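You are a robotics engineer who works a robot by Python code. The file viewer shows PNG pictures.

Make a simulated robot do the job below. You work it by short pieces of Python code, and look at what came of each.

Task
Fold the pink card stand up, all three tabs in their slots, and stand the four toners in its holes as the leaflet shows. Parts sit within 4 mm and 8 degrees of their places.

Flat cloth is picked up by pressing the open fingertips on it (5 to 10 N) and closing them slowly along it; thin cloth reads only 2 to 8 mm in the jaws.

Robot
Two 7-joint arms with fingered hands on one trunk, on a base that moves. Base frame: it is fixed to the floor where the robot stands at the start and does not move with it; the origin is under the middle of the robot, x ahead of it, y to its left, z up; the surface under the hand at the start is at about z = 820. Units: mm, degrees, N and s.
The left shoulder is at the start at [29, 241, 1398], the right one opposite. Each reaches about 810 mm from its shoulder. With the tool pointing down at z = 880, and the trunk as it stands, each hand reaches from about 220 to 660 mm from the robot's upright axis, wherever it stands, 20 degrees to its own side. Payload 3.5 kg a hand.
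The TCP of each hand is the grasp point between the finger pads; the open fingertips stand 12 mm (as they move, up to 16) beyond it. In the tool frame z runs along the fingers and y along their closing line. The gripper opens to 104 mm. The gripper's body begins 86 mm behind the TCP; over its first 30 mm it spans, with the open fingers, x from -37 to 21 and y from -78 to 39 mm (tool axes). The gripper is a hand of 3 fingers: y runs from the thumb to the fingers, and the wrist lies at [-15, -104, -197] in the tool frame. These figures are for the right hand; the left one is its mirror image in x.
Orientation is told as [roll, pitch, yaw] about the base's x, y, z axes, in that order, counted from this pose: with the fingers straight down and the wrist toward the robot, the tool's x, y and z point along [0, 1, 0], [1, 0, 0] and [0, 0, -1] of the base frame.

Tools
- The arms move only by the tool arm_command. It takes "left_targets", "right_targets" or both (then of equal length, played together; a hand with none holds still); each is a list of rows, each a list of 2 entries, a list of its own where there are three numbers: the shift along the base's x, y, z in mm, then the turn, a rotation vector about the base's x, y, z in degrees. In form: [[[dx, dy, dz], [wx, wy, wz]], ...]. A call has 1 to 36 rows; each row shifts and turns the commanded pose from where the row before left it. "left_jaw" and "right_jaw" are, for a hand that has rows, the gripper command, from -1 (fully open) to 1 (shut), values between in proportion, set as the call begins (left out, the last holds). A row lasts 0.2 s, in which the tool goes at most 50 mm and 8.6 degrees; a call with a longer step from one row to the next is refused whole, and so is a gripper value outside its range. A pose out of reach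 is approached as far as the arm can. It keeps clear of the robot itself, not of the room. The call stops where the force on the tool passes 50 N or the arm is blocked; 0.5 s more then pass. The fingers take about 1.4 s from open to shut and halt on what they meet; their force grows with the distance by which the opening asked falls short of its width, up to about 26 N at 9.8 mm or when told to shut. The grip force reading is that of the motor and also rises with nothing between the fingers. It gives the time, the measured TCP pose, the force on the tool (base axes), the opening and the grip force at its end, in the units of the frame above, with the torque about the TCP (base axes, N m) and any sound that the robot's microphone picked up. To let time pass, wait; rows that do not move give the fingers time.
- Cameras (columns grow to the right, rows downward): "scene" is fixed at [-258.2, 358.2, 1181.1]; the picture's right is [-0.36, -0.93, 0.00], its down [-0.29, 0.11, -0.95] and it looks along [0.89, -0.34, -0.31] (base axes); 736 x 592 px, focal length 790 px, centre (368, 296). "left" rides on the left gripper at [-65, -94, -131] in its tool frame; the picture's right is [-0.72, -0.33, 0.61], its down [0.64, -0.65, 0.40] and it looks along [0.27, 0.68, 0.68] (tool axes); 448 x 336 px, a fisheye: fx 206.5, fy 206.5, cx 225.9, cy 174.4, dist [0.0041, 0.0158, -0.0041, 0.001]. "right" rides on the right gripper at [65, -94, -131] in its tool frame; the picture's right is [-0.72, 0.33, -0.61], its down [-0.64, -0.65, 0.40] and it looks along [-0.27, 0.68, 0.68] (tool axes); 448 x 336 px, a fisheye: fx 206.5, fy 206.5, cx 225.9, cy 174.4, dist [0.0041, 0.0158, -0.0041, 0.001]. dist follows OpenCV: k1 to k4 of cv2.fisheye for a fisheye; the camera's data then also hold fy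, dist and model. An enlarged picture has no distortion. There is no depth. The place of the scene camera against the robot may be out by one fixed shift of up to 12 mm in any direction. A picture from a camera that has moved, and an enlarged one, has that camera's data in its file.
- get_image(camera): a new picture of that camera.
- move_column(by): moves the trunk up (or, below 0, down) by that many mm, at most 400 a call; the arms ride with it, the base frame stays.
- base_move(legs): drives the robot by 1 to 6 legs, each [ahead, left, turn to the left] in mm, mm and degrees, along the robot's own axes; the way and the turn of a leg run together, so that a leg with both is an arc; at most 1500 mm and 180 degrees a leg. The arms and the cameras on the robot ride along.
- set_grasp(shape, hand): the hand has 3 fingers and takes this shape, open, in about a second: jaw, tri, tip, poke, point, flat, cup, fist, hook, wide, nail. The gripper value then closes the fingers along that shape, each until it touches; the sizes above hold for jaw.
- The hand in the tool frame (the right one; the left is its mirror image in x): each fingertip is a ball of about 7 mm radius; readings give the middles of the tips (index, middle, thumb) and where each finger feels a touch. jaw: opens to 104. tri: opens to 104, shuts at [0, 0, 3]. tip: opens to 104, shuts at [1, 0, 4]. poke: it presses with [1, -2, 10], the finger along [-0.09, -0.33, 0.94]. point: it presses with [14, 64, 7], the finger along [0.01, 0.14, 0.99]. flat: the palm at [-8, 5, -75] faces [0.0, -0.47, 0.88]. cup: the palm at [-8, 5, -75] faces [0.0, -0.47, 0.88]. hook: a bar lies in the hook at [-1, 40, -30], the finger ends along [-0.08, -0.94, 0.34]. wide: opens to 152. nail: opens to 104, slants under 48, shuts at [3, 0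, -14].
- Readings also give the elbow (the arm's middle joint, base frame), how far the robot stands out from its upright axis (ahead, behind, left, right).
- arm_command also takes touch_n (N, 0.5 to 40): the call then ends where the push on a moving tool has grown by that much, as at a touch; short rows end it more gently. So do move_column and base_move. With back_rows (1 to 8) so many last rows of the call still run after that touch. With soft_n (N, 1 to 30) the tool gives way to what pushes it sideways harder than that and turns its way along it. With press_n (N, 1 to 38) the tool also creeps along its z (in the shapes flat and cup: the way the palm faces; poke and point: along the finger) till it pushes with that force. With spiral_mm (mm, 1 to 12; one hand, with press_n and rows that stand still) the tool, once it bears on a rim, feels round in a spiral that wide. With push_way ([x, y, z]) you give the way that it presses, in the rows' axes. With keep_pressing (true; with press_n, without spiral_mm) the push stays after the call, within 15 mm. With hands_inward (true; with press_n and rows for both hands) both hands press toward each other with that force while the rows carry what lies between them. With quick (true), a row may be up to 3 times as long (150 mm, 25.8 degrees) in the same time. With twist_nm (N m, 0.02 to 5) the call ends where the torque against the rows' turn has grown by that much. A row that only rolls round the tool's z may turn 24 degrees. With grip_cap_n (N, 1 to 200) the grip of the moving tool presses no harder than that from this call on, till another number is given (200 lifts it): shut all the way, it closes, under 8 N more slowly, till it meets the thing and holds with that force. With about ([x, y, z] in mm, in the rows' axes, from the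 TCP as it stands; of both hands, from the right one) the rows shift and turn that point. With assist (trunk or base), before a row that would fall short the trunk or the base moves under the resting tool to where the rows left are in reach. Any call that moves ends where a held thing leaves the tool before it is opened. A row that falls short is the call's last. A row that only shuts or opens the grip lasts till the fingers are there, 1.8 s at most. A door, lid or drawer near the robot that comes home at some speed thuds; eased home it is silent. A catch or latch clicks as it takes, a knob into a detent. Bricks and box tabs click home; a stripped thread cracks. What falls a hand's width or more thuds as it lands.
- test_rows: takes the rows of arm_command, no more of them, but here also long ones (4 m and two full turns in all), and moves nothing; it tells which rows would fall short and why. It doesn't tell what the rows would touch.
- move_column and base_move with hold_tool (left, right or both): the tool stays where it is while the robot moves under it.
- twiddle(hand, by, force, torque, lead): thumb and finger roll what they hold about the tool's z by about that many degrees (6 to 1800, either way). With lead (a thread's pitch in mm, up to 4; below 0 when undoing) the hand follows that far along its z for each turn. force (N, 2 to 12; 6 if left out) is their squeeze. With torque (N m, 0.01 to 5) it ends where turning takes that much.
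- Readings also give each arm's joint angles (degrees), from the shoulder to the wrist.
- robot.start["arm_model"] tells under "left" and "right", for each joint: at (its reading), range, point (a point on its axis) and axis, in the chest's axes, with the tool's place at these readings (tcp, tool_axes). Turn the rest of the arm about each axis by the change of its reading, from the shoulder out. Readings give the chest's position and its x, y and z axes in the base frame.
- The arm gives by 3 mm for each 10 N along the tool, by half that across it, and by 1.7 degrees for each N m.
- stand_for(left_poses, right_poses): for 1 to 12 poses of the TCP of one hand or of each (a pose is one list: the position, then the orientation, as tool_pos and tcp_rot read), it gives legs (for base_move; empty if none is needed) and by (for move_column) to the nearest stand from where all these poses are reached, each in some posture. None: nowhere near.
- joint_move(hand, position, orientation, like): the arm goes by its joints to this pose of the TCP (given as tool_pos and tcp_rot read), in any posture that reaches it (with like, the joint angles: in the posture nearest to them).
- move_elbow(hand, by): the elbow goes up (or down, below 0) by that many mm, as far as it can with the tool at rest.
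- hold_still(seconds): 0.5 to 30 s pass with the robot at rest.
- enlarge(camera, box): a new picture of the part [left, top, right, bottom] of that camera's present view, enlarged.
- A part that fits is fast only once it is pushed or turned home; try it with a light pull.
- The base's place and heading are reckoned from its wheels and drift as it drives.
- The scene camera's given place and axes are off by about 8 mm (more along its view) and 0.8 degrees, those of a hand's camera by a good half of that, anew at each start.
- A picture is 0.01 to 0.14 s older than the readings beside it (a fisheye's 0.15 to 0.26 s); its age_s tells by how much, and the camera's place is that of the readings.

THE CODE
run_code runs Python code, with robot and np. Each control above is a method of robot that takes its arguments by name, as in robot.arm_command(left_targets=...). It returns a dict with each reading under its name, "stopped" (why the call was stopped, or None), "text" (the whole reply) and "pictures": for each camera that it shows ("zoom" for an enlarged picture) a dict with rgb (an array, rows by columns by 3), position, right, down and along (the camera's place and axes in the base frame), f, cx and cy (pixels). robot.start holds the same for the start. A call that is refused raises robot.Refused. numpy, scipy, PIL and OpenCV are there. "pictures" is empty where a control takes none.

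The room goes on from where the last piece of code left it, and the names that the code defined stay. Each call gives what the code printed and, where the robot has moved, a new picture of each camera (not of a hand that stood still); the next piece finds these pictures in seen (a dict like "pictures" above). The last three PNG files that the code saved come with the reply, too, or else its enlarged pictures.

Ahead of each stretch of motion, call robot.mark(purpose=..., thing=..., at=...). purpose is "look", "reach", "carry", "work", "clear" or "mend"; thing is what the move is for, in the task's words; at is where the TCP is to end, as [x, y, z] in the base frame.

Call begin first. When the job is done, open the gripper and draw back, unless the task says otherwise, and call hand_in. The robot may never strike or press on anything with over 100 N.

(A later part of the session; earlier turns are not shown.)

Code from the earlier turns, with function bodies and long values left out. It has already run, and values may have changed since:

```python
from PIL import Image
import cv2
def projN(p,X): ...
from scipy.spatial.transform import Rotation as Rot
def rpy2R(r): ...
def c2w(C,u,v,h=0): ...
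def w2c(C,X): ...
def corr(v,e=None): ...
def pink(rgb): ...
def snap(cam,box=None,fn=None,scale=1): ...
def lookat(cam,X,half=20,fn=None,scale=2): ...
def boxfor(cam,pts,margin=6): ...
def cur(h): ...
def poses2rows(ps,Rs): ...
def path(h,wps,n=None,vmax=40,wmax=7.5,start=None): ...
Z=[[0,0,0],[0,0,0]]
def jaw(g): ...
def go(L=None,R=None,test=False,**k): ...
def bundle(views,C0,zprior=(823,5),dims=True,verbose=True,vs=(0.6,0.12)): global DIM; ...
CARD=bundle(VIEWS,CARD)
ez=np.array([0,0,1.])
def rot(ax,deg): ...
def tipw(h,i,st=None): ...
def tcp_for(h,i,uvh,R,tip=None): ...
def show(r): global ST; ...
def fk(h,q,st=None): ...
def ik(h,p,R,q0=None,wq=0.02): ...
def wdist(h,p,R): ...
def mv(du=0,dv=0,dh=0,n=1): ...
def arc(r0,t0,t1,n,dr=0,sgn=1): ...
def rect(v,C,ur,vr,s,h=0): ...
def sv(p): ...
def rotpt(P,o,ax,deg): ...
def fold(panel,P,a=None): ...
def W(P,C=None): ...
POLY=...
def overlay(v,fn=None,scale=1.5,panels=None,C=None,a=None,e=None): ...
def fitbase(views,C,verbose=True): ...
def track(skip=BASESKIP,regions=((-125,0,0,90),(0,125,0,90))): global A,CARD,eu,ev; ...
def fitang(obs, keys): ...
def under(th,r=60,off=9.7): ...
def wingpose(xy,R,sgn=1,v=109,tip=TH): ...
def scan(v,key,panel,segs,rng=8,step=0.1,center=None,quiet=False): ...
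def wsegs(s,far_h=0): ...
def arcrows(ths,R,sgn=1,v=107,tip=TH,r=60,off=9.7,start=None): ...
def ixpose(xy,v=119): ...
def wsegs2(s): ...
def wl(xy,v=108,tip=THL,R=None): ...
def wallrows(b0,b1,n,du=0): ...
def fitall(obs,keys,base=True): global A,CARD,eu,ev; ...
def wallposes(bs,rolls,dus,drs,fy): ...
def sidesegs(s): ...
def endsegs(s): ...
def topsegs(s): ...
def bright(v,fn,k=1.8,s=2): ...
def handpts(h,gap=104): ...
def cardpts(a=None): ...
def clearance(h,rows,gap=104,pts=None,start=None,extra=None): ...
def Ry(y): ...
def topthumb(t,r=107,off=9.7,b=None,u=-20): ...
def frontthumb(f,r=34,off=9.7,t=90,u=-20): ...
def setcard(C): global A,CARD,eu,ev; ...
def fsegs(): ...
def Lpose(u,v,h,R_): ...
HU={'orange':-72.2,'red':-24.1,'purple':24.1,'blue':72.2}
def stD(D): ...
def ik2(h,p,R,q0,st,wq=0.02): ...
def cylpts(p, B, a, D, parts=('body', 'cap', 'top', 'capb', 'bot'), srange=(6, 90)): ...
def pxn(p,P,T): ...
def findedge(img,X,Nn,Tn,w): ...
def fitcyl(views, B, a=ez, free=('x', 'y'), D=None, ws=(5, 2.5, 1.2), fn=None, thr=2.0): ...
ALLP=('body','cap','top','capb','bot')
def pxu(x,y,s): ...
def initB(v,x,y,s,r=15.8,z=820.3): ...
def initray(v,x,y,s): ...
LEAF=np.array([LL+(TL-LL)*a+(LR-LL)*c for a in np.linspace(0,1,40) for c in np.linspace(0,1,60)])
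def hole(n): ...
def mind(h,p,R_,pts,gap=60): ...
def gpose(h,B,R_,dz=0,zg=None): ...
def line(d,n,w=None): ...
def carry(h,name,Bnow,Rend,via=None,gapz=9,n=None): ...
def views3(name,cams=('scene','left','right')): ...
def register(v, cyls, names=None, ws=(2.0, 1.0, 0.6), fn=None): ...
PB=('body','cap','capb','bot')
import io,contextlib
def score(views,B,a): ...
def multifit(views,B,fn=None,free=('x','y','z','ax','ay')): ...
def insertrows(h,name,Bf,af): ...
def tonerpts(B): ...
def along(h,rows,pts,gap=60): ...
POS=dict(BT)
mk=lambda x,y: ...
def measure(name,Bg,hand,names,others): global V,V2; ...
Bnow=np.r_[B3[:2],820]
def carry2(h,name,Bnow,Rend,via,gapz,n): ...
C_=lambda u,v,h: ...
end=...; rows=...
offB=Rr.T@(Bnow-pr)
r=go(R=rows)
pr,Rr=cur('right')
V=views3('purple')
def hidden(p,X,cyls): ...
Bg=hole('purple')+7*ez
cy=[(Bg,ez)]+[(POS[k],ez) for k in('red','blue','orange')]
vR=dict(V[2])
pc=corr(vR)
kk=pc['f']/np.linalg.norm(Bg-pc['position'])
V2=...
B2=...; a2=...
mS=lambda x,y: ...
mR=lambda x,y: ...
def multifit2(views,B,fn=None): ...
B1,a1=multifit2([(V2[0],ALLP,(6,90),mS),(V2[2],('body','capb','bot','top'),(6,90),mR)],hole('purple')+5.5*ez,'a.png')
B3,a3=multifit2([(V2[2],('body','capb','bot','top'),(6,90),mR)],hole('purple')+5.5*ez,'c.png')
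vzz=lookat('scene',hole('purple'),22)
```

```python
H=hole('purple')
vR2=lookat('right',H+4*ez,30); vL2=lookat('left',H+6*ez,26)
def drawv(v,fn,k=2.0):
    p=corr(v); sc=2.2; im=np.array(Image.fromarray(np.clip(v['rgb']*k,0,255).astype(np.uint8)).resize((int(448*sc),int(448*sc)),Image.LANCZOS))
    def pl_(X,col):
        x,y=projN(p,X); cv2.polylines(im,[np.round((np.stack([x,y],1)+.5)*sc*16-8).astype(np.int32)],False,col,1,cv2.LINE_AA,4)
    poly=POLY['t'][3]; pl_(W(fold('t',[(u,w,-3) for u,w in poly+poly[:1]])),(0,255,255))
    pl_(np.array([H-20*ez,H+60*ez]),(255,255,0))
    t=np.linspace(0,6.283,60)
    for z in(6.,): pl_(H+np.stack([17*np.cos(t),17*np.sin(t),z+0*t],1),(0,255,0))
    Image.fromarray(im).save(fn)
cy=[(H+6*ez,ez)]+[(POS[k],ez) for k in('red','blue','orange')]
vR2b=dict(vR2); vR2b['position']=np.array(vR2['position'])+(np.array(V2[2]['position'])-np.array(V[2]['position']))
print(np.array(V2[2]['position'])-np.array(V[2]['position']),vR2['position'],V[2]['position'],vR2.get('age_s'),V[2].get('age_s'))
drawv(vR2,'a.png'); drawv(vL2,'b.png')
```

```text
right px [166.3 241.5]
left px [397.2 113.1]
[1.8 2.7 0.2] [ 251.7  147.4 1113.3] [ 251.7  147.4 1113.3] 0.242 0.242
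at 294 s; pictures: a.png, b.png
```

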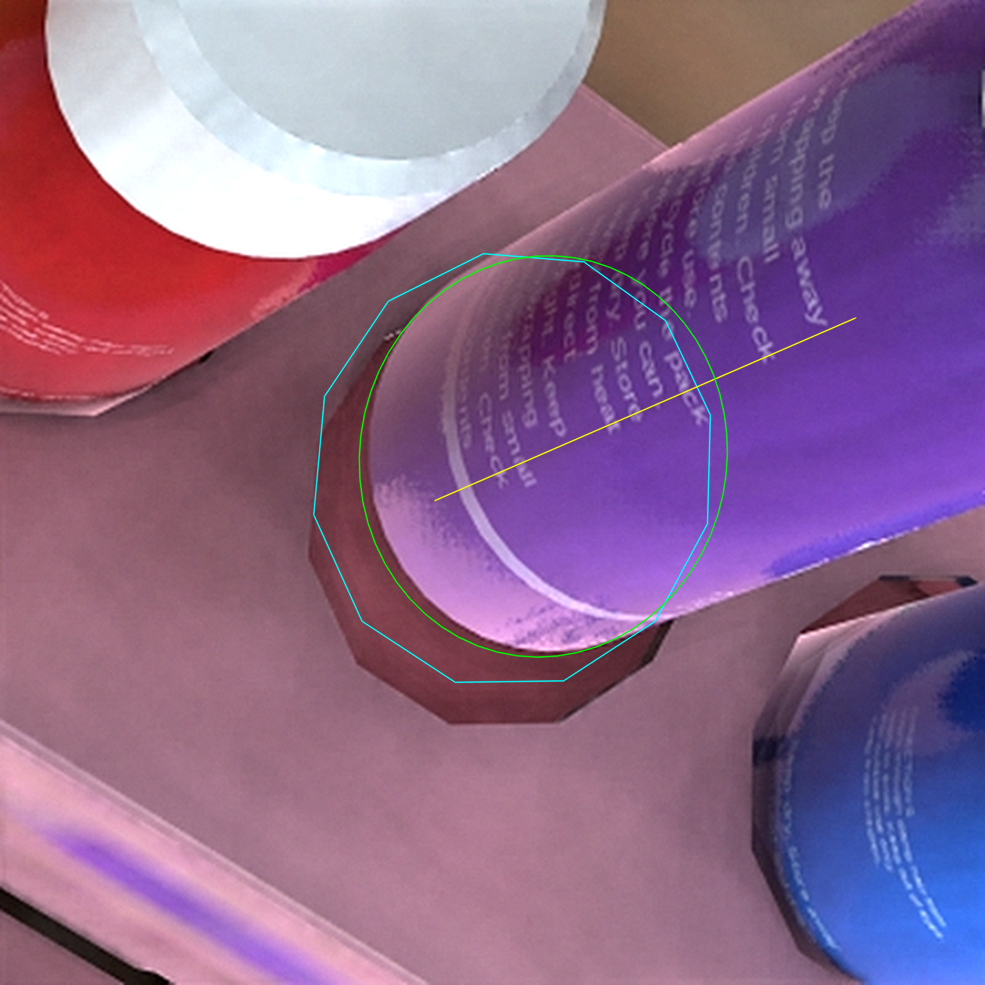

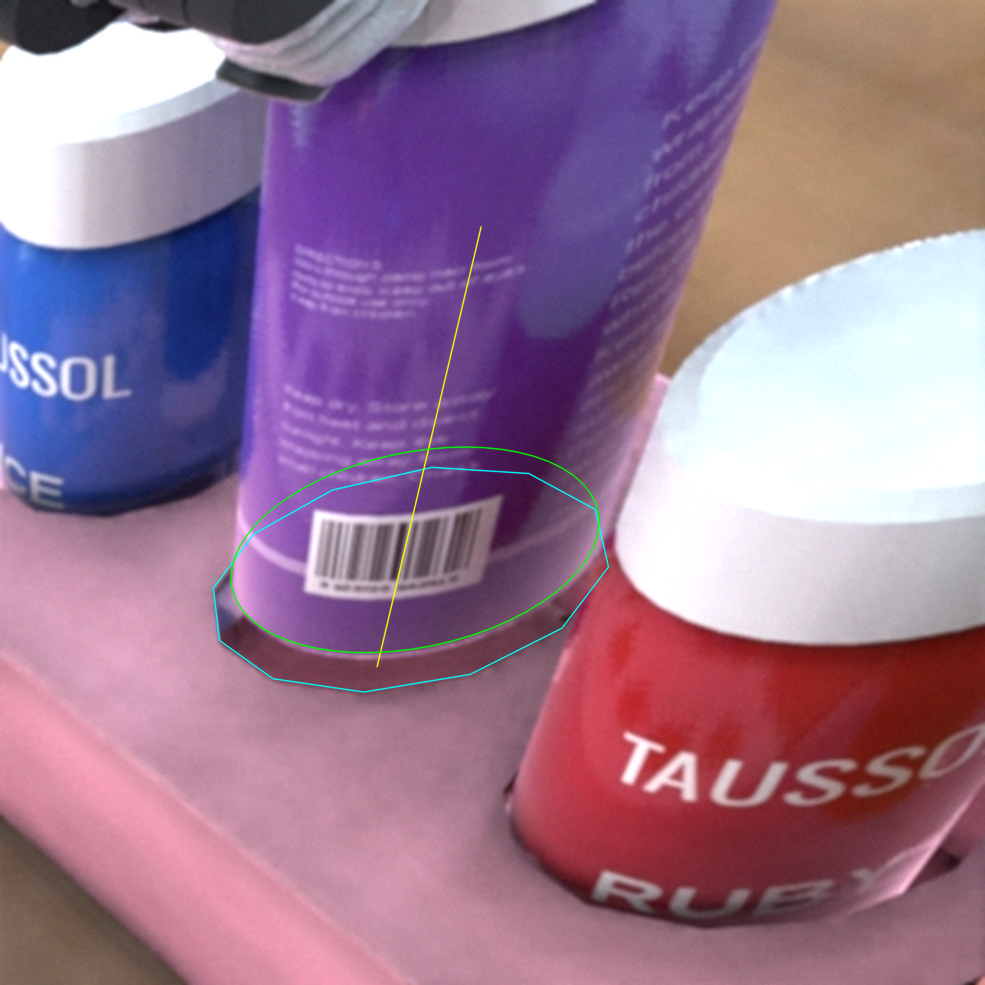

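```python
r=robot.hold_still(seconds=0.5); show(r)
V=views3('purple'); print([v.get('age_s') for v in V])
vR2=lookat('right',H+4*ez,30); drawv(vR2,'c.png')
V2=[register(V[0],cy,names=('purple','red','blue')),register(V[1],cy,names=('purple',),ws=(1.2,.8,.6)),register(V[2],cy,names=('purple','red','blue'),ws=(2.5,1.2,.6))]
B1,a1=multifit2([(V2[0],ALLP,(6,90),mS),(V2[2],('body','capb','bot','top'),(6,90),mR)],hole('purple')+5.5*ez,'a.png'); print('scene+right',B1-hole('purple'),np.degrees(a1[:2]))
B2,a2,_=fitcyl([(V2[0],ALLP,(6,90),mS),(V2[1],PB,(6,90),None)],B1,a1,free=('x','y','z','ax','ay'),ws=(1.5,1.0,0.8),fn='b.png'); print('scene+left',B2-hole('purple'),np.degrees(a2[:2]))
```

```text
stopped: None t 294.5
left uvh [-44.6 267.2 173.1] rot [-0.2, -0.1, -50.1] F(uvz) [ 0.  -0.6  0.2] gap 49.0 gf 0.1 | index [-11.  267.8 168.3] thumb [-78.4 260.3 169.6]
     q [40.4, 45.2, -27.4, 85.8, 74.1, -72.5, -34.6]
right uvh [ 23.9  57.7 160.7] rot [-0.1, -1.5, 28.7] F(uvz) [-0.4 -0.1 -1.1] gap 26.3 gf 7.2 | index [ 17.8  77.8 157.9] thumb [ 23.   33.9 157. ]
     q [63.6, -1.2, -88.6, 101.0, 24.6, -84.4, 70.7]
    left_mean force : [0.29, -0.03, -0.12]
    right_mean force : [-0.52, -0.24, -0.76]
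    right_touch : [[5.3, 16.0, 4.3], [-7.1, 14.6, 3.7], [0.7, -18.6, 2.5]]
[0.046, 0.186, 0.216]
right px [166.3 241.5]
scene shift [0.1 0.1 0. ] n 29 med 0.01
left shift [0.  0.1 0.2] n 11 med 0.11
right shift [-0.1 -0.9  1.5] n 27 med 0.09
scores [971, 970, 968, 966, 936, 909, 897, 887, 854, 775, 755, 632, 511, 481, 405, 405]
fit {'x': 364.6, 'y': 137.2, 'z': 875.99, 'ax': 0.026, 'ay': 0.022} n 99 med res mm 0.16
scene+right [-0.9  0.8  6.3] [1.5 1.2]
fit {'x': 366.27, 'y': 136.28, 'z': 875.72, 'ax': 0.012, 'ay': 0.033} n 104 med res mm 0.16
scene+left [ 0.8 -0.1  6.1] [0.7 1.9]
at 295 s; pictures: scene, c.png, a.png, b.png
```

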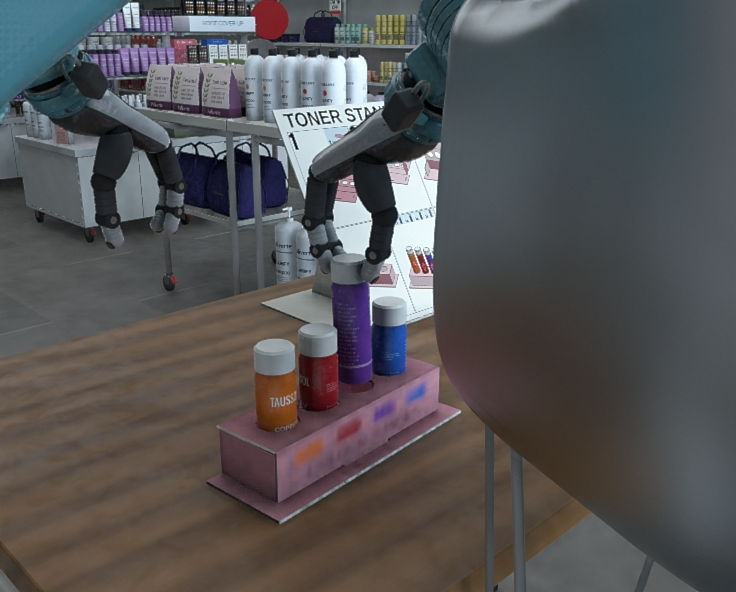

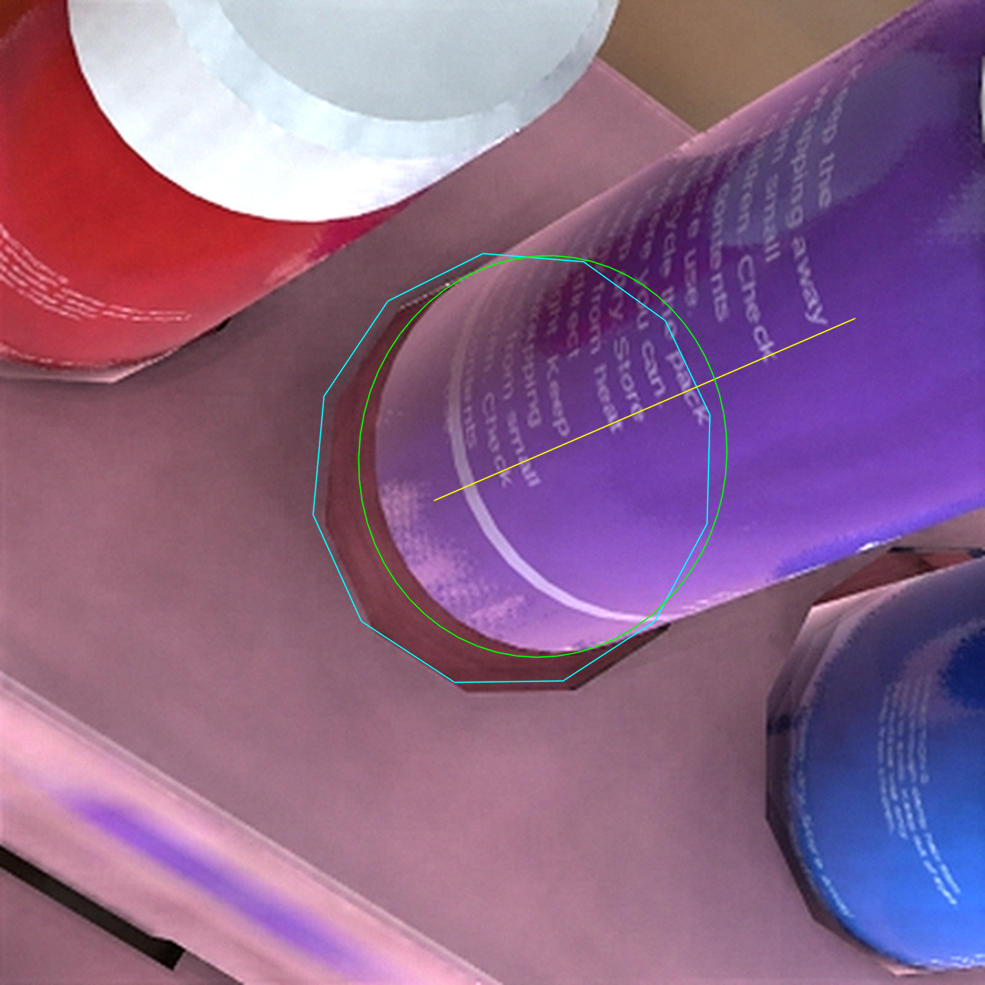

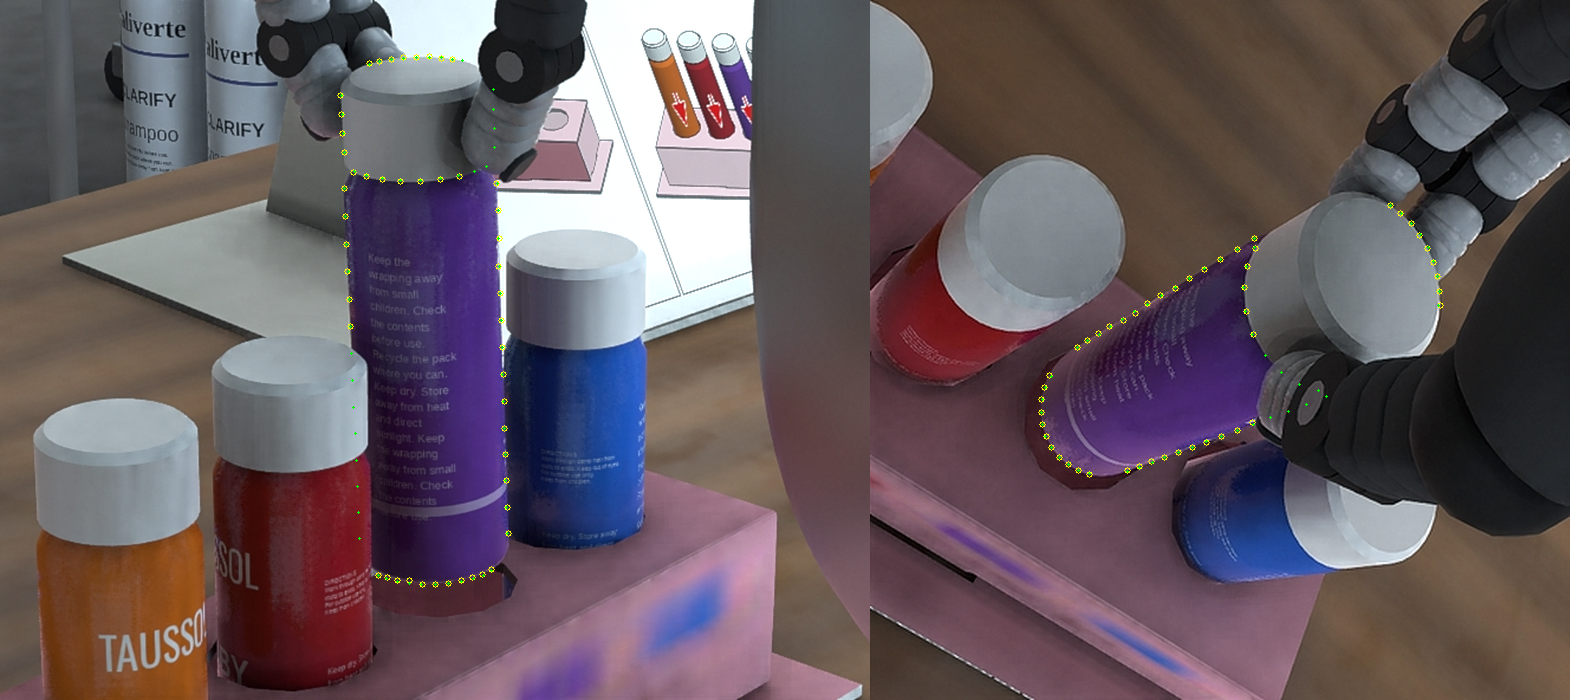

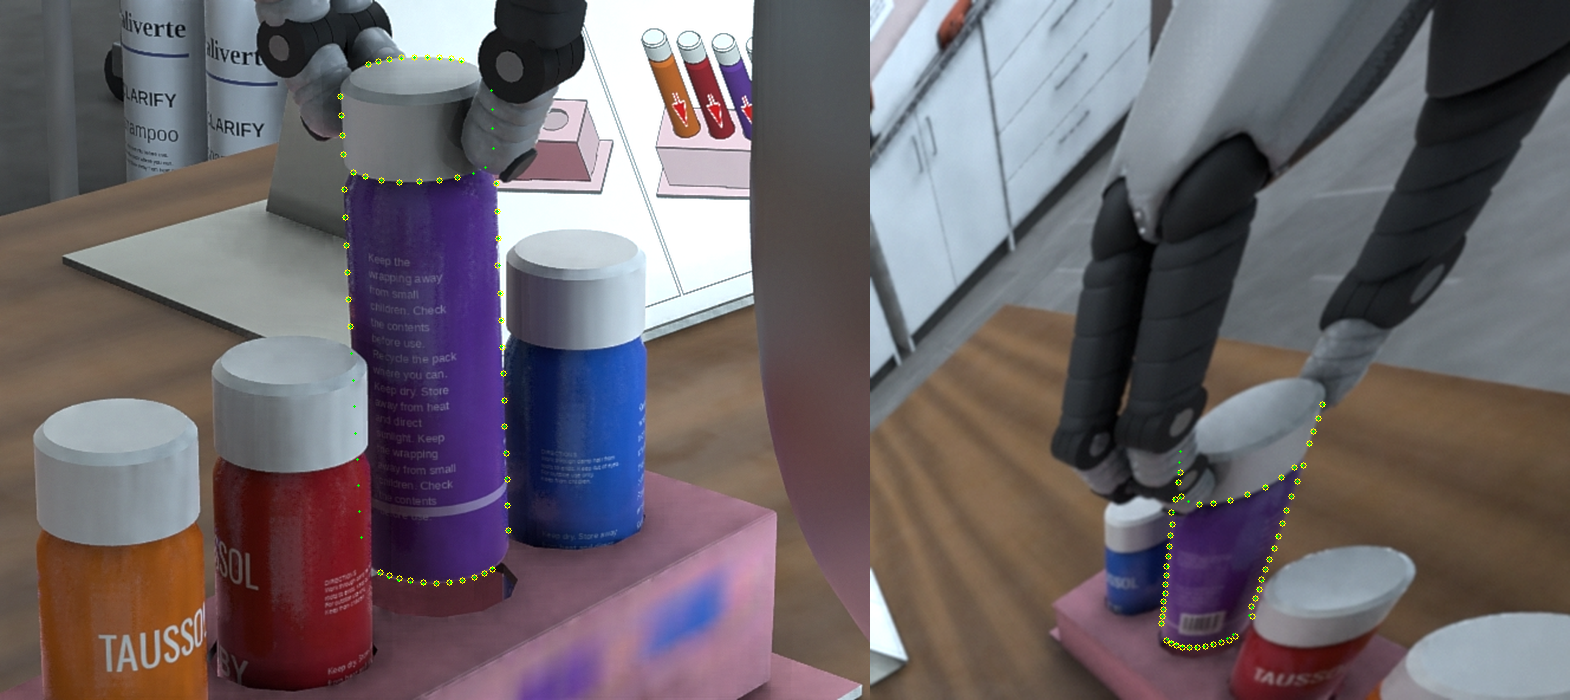

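```python
Bf=(B1+B2)/2; af=(a1+a2)/2; af/=np.linalg.norm(af)
p,R_=cur('right'); w=np.cross(af,ez)*0.85; z0=Bf[2]-H[2]
zs=z0-np.cumsum([2.5,2.5,2.5,3,4]+[5]*6+[3.5,2.5,1.7,1.0,0.5]); print(zs[-1])
ps=[p];Rs=[R_]
for z in zs:
    k=float(np.clip((-z-6)/30,0,1)); Q=Rot.from_rotvec(w*k).as_matrix(); a_=Q@af
    foot=H+a_*(z/a_[2]) if z<0 else np.r_[H[:2],H[2]+z]
    ps.append(foot+Q@(p-Bf)); Rs.append(Q@R_)
rows=poses2rows(np.array(ps),np.array(Rs)); print(np.round([r_[0] for r_ in rows],2).tolist())
t=robot.test_rows(right_targets=rows)['text']; print(t); assert t.startswith('every row')
r=go(R=rows,touch_n=3)
print('went',cur('right')[0]-p, r['right_fingertips'])
V=views3('purple',('scene','left'))
for v,fn in zip(V,('a.png','c.png')): overlay(v,fn,1.5 if v['cam']=='scene' else 2,panels=['t'])
```

```text
-47.48646369516048
[[0.07, -0.32, -2.5], [0.0, 0.0, -2.5], [-0.02, -0.04, -2.5], [-0.06, -0.08, -3.0], [-0.2, -0.28, -3.99], [-0.34, -0.49, -4.98], [-0.31, -0.45, -4.99], [-0.29, -0.42, -4.99], [-0.26, -0.38, -4.99], [-0.23, -0.34, -4.99], [-0.12, -0.18, -5.0], [-0.01, -0.01, -3.5], [-0.01, -0.01, -2.5], [-0.0, -0.01, -1.7], [-0.0, -0.0, -1.0], [-0.0, -0.0, -0.5]]
every row is in reach
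right fingertips at the last pose, as now bent (base frame): [[382.0, 150.0, 928.0], [387.0, 134.0, 929.0], [345.0, 125.0, 927.0]]
stopped: None t 298.0
left uvh [-44.6 267.2 173.2] rot [-0.2, -0.1, -50.1] F(uvz) [-0.2 -0.4 -1. ] gap 49.0 gf 0.1 | index [-11.  267.8 168.4] thumb [-78.4 260.3 169.7]
     q [40.4, 45.2, -27.4, 85.8, 74.1, -72.5, -34.6]
right uvh [ 26.   53.4 108.7] rot [0.6, -3.1, 28.7] F(uvz) [-0.1 -0.   1.9] gap 24.7 gf 6.6 | index [ 19.8  73.5 106.6] thumb [ 25.8  30.1 102.9]
     q [58.7, 0.5, -93.5, 97.6, 17.2, -77.3, 73.4]
    right_touch : [[5.5, 14.1, 4.1], [-6.8, 13.4, 3.3], [-0.3, -18.1, 3.8]]
went [ -2.8  -3.9 -52. ] [[6.1, 20.0, 3.3], [-10.8, 18.3, 2.7], [0.1, -23.6, 4.6]]
at 298 s; pictures: scene, right, a.png, c.png
```

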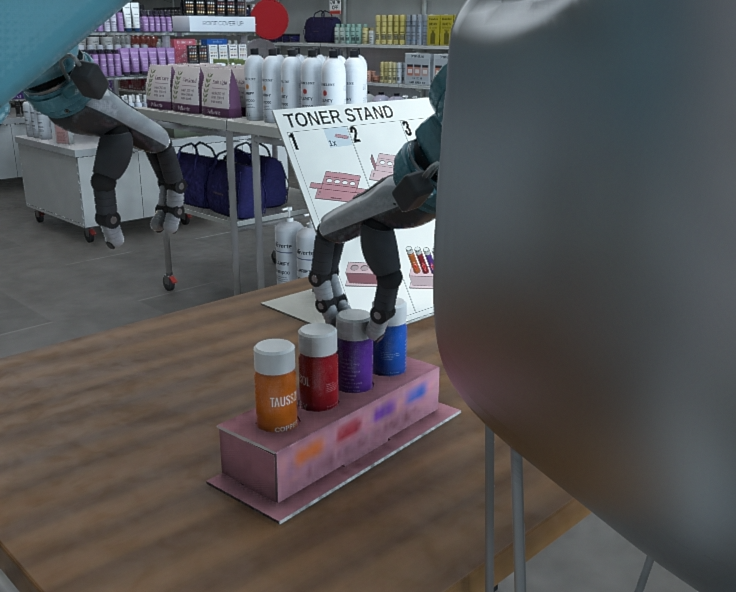

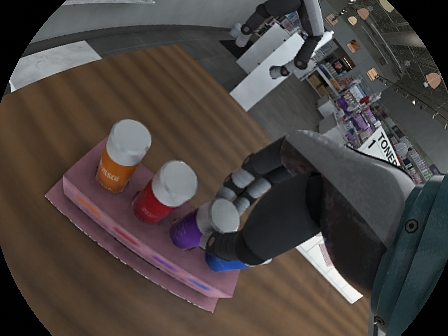

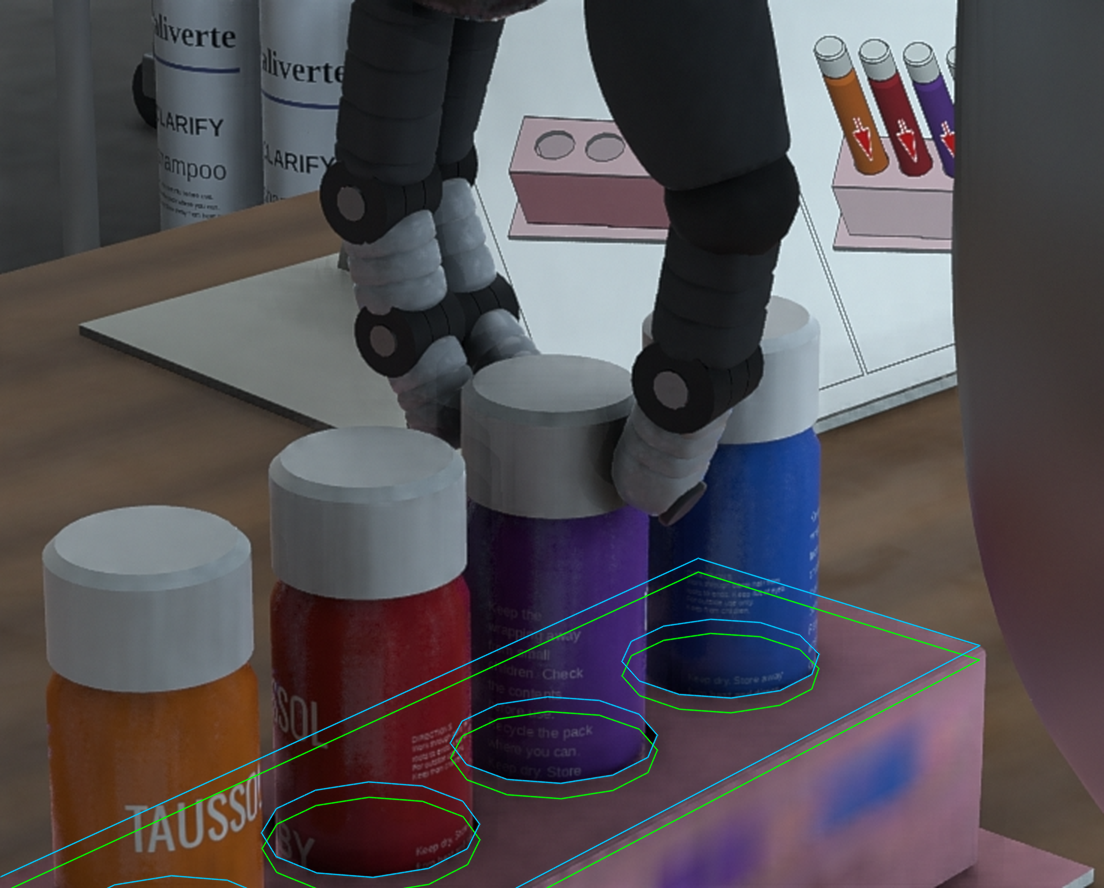

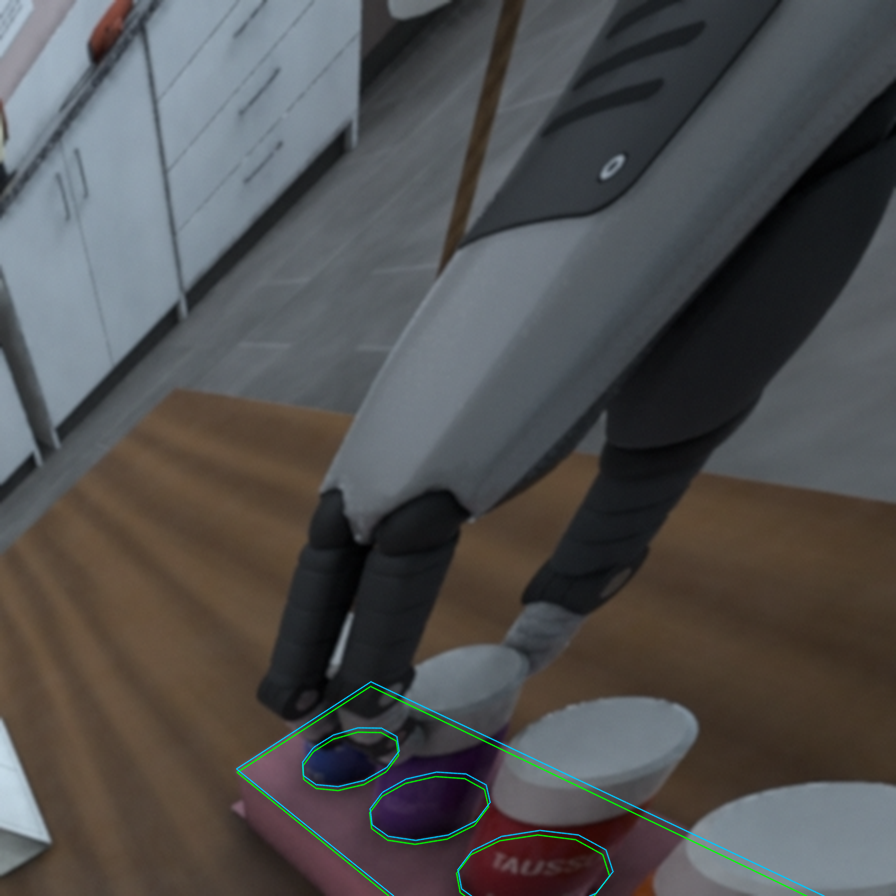

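```python
POS['purple']=np.r_[hole('purple')[:2],823.1]
pr,Rr=cur('right')
endR=np.array([440,-110,1005.])
rowsR=path('right',[(pr+np.array([0,0,26.]),Rr),(pr+np.array([10,-35,62.]),Rr),(endR,rpy2R([0,0,35]))],n=11,vmax=36)
allT=np.concatenate([tonerpts(B) for B in POS.values()])
print(max(np.linalg.norm(r_[0]) for r_ in rowsR),along('right',rowsR,allT,104),along('right',rowsR,LEAF,104))
t=robot.test_rows(right_targets=rowsR)['text']; print(t); assert t.startswith('every row')
robot.mark(purpose='clear',thing='purple toner',at=endR.tolist())
r=go(R=[Z,Z],right_jaw=jaw(62))
assert r['right_finger_gap']>50 and 'right_touch' not in r
r=go(L=[Z],R=rowsR,left_jaw=-1.0,right_jaw=-1.0)
```

```text
36.537981823054594 [34, 35, 46, 56, 58, 63, 76, 97, 123, 151, 170] [202, 207, 208, 198, 191, 187, 186, 187, 190, 192, 193]
every row is in reach
right fingertips at the last pose, as now bent (base frame): [[453.0, -93.0, 1001.0], [461.0, -108.0, 1002.0], [421.0, -123.0, 1001.0]]
stopped: None t 299.7
left uvh [-44.6 267.2 173.2] rot [-0.2, -0.1, -50.1] F(uvz) [-0.2  0.  -0.4] gap 49.0 gf 0.0 | index [-11.  267.8 168.4] thumb [-78.4 260.3 169.7]
     q [40.4, 45.2, -27.4, 85.8, 74.1, -72.5, -34.6]
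right uvh [ 26.   53.3 108.2] rot [0.6, -3.1, 28.8] F(uvz) [-0.8  0.1  0.5] gap 61.4 gf 0.1 | index [ 19.8  91.  107.4] thumb [ 26.4  13.5 103.2]
     q [58.7, 0.5, -93.6, 97.6, 17.1, -77.3, 73.4]
    left_mean force : [0.06, 0.12, -0.13]
    right_mean force : [0.16, 0.19, 0.41]
stopped: None t 302.3
left uvh [-44.5 267.2 173.1] rot [-0.3, -0.1, -50.1] F(uvz) [0.2 0.1 0.4] gap 98.0 gf 0.0 | index [ 10.5 271.6 169. ] thumb [-103.2  255.5  171. ]
     q [40.4, 45.2, -27.4, 85.8, 74.1, -72.4, -34.6]
right uvh [275.4  -0.5 181.5] rot [0.1, 0.1, 35.0] F(uvz) [ 0.2  0.6 -0.2] gap 101.0 gf 0.1 | index [263.6  54.4 177.6] thumb [282.2 -60.3 179.4]
     q [69.5, 46.1, -83.0, 119.1, 46.0, -60.4, 43.9]
at 302 s; pictures: scene, right, left
```

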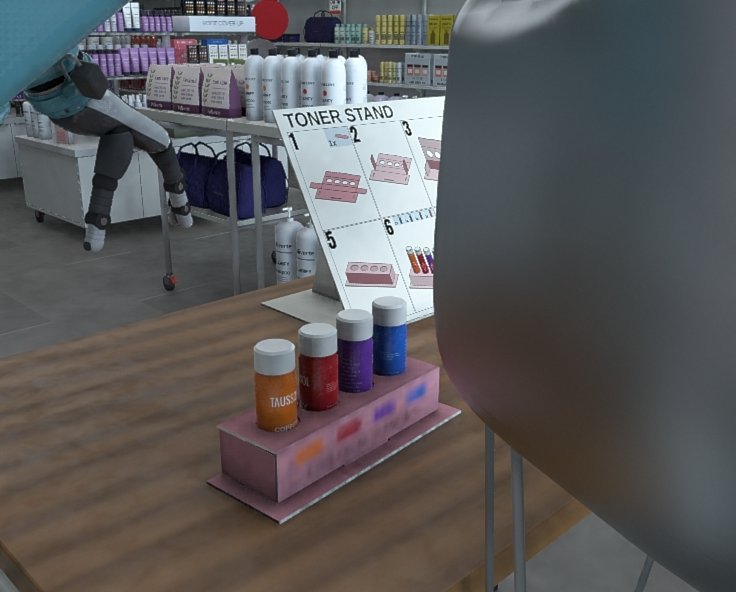

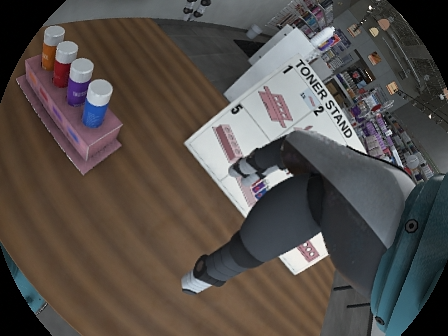

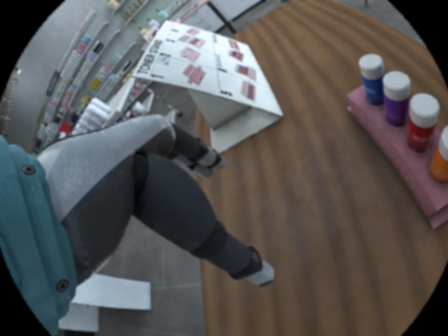

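```python
r=robot.hold_still(seconds=1.0); show(r)
vs=snap('scene',[190,290,480,523],None); bright(vs,'a.png',1.5,1.5)
vr=lookat('right',c2w(CARD,85,40,20),34); bright(vr,'b.png',1.8,2.2)
vl=lookat('scene',c2w(CARD,-107,45,15),42); bright(vl,'c.png',2.0,1.4)
vr2=snap('right',boxfor('right',[c2w(CARD,u,v,h) for u in(-110,110) for v in(0,88) for h in(0,120)],3))
cy=[(np.array([0,0,0.]),ez)]+[(POS[k],ez) for k in HU]
S2=register(vs,cy); R2=register(vr2,cy,names=('blue','purple','red'))
for n in HU:
    B,a,_=fitcyl([(S2,('body','cap','top','capb'),(58,90),None),(R2,('cap','top','capb'),(58,90),None)],POS[n],free=('x','y','z'),ws=(1.8,1.0,0.7))
    print(n,'off (u,v,h)',np.round(w2c(CARD,B)-w2c(CARD,POS[n]),1))
```

```text
stopped: None t 305.4
left uvh [-44.6 267.2 173.2] rot [-0.2, -0.1, -50.1] F(uvz) [-0.7  0.3 -0.8] gap 98.0 gf 0.0 | index [ 10.4 271.6 169.1] thumb [-103.3  255.6  171.1]
     q [40.4, 45.2, -27.4, 85.8, 74.1, -72.4, -34.6]
right uvh [275.   -0.4 181.5] rot [0.0, 0.1, 35.0] F(uvz) [-0.2  0.7  0.7] gap 101.0 gf 0.0 | index [263.3  54.5 177.6] thumb [281.9 -60.3 179.4]
     q [69.5, 46.0, -83.1, 119.1, 45.9, -60.5, 44.0]
    left_mean force : [0.15, -0.13, 0.3]
    right_mean force : [0.05, -0.01, -0.22]
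right px [ 87.8 136. ]
scene px [255.2 474.8]
scene shift [-0.9  0.5  0.7] n 41 med 0.01
right shift [ 0.3 -0.1 -0.3] n 29 med 0.36
fit {'x': 320.39, 'y': 221.61, 'z': 822.83} n 80 med res mm 0.09
orange off (u,v,h) [-0.1  1.3 -0.3]
fit {'x': 343.35, 'y': 177.57, 'z': 822.81} n 80 med res mm 0.07
red off (u,v,h) [ 1.5  0.3 -0.3]
fit {'x': 365.92, 'y': 136.11, 'z': 822.97} n 78 med res mm 0.05
purple off (u,v,h) [ 0.5  0.2 -0.1]
fit {'x': 388.99, 'y': 92.55, 'z': 822.71} n 80 med res mm 0.08
blue off (u,v,h) [ 1.7 -0.4 -0.4]
at 309 s; pictures: scene, a.png, b.png, c.png
```

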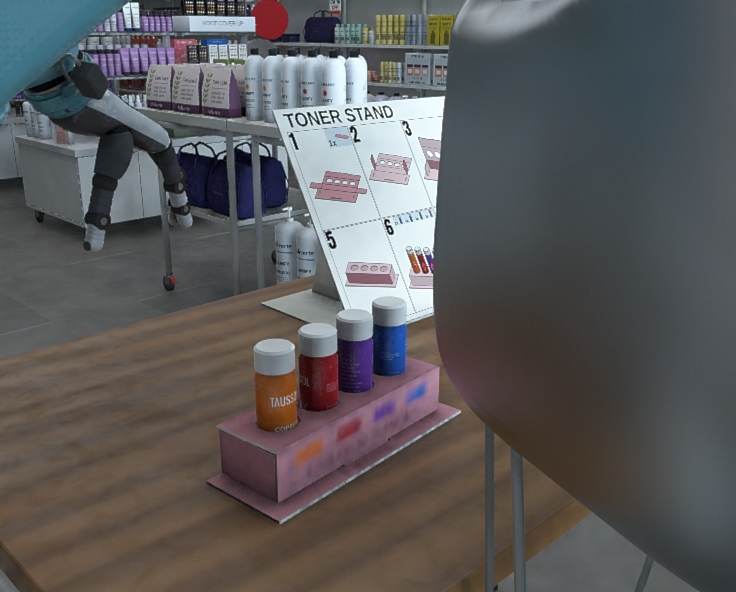

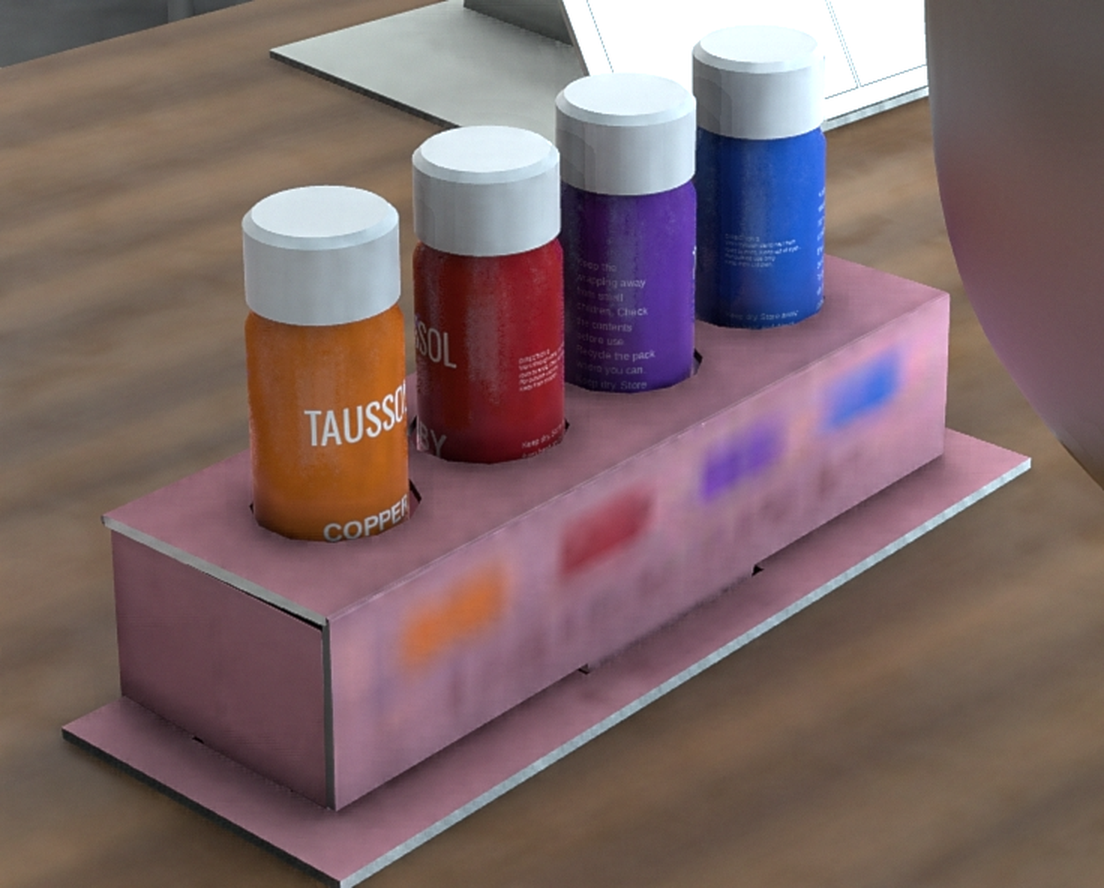

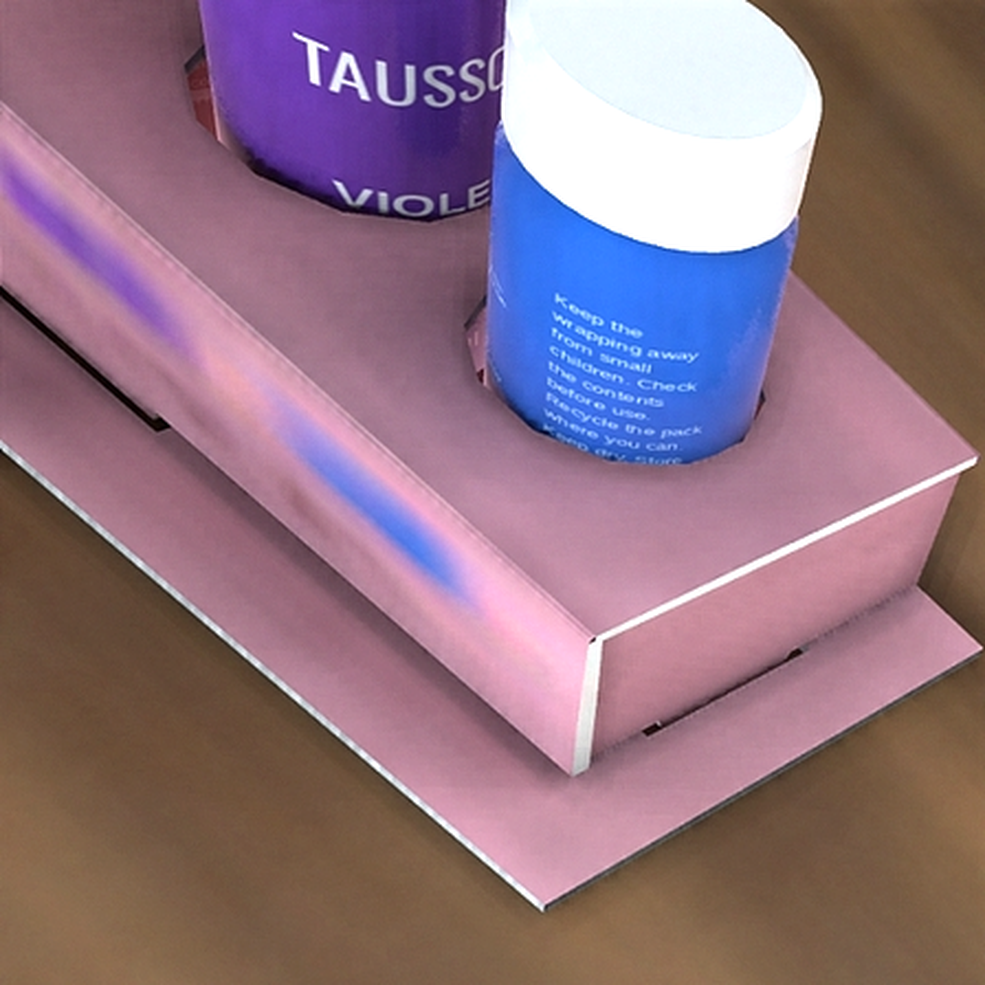

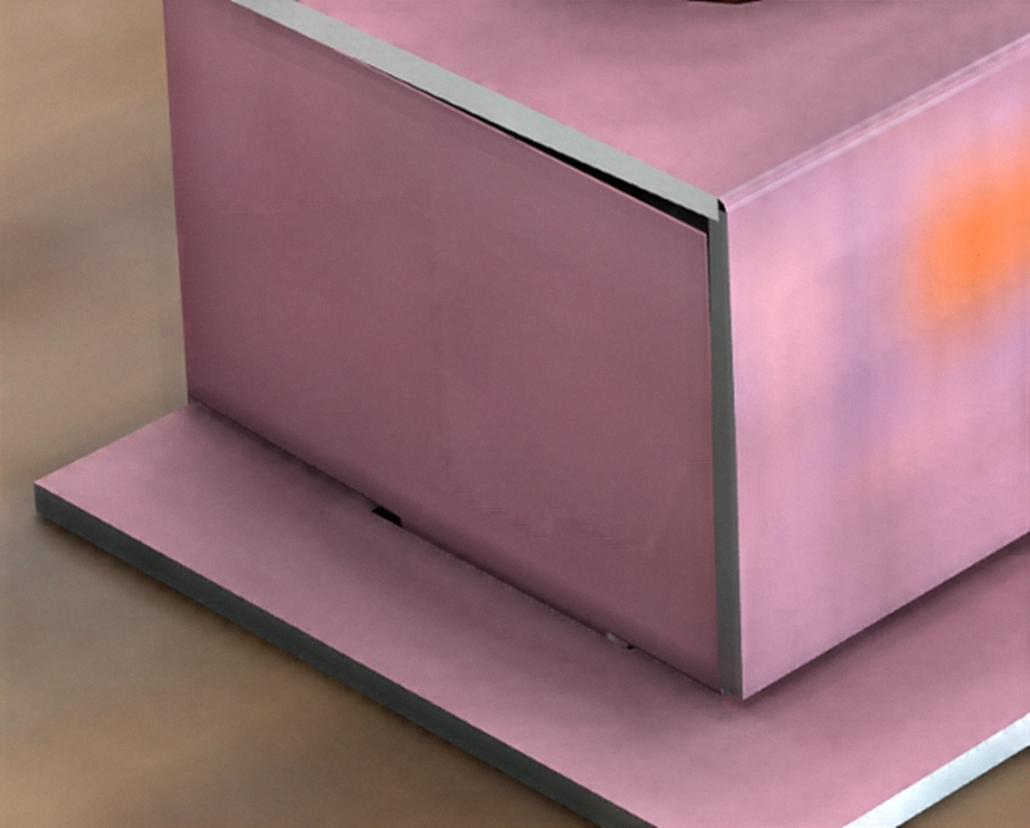

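Request:
hand_in()

```text
Handed in.
```

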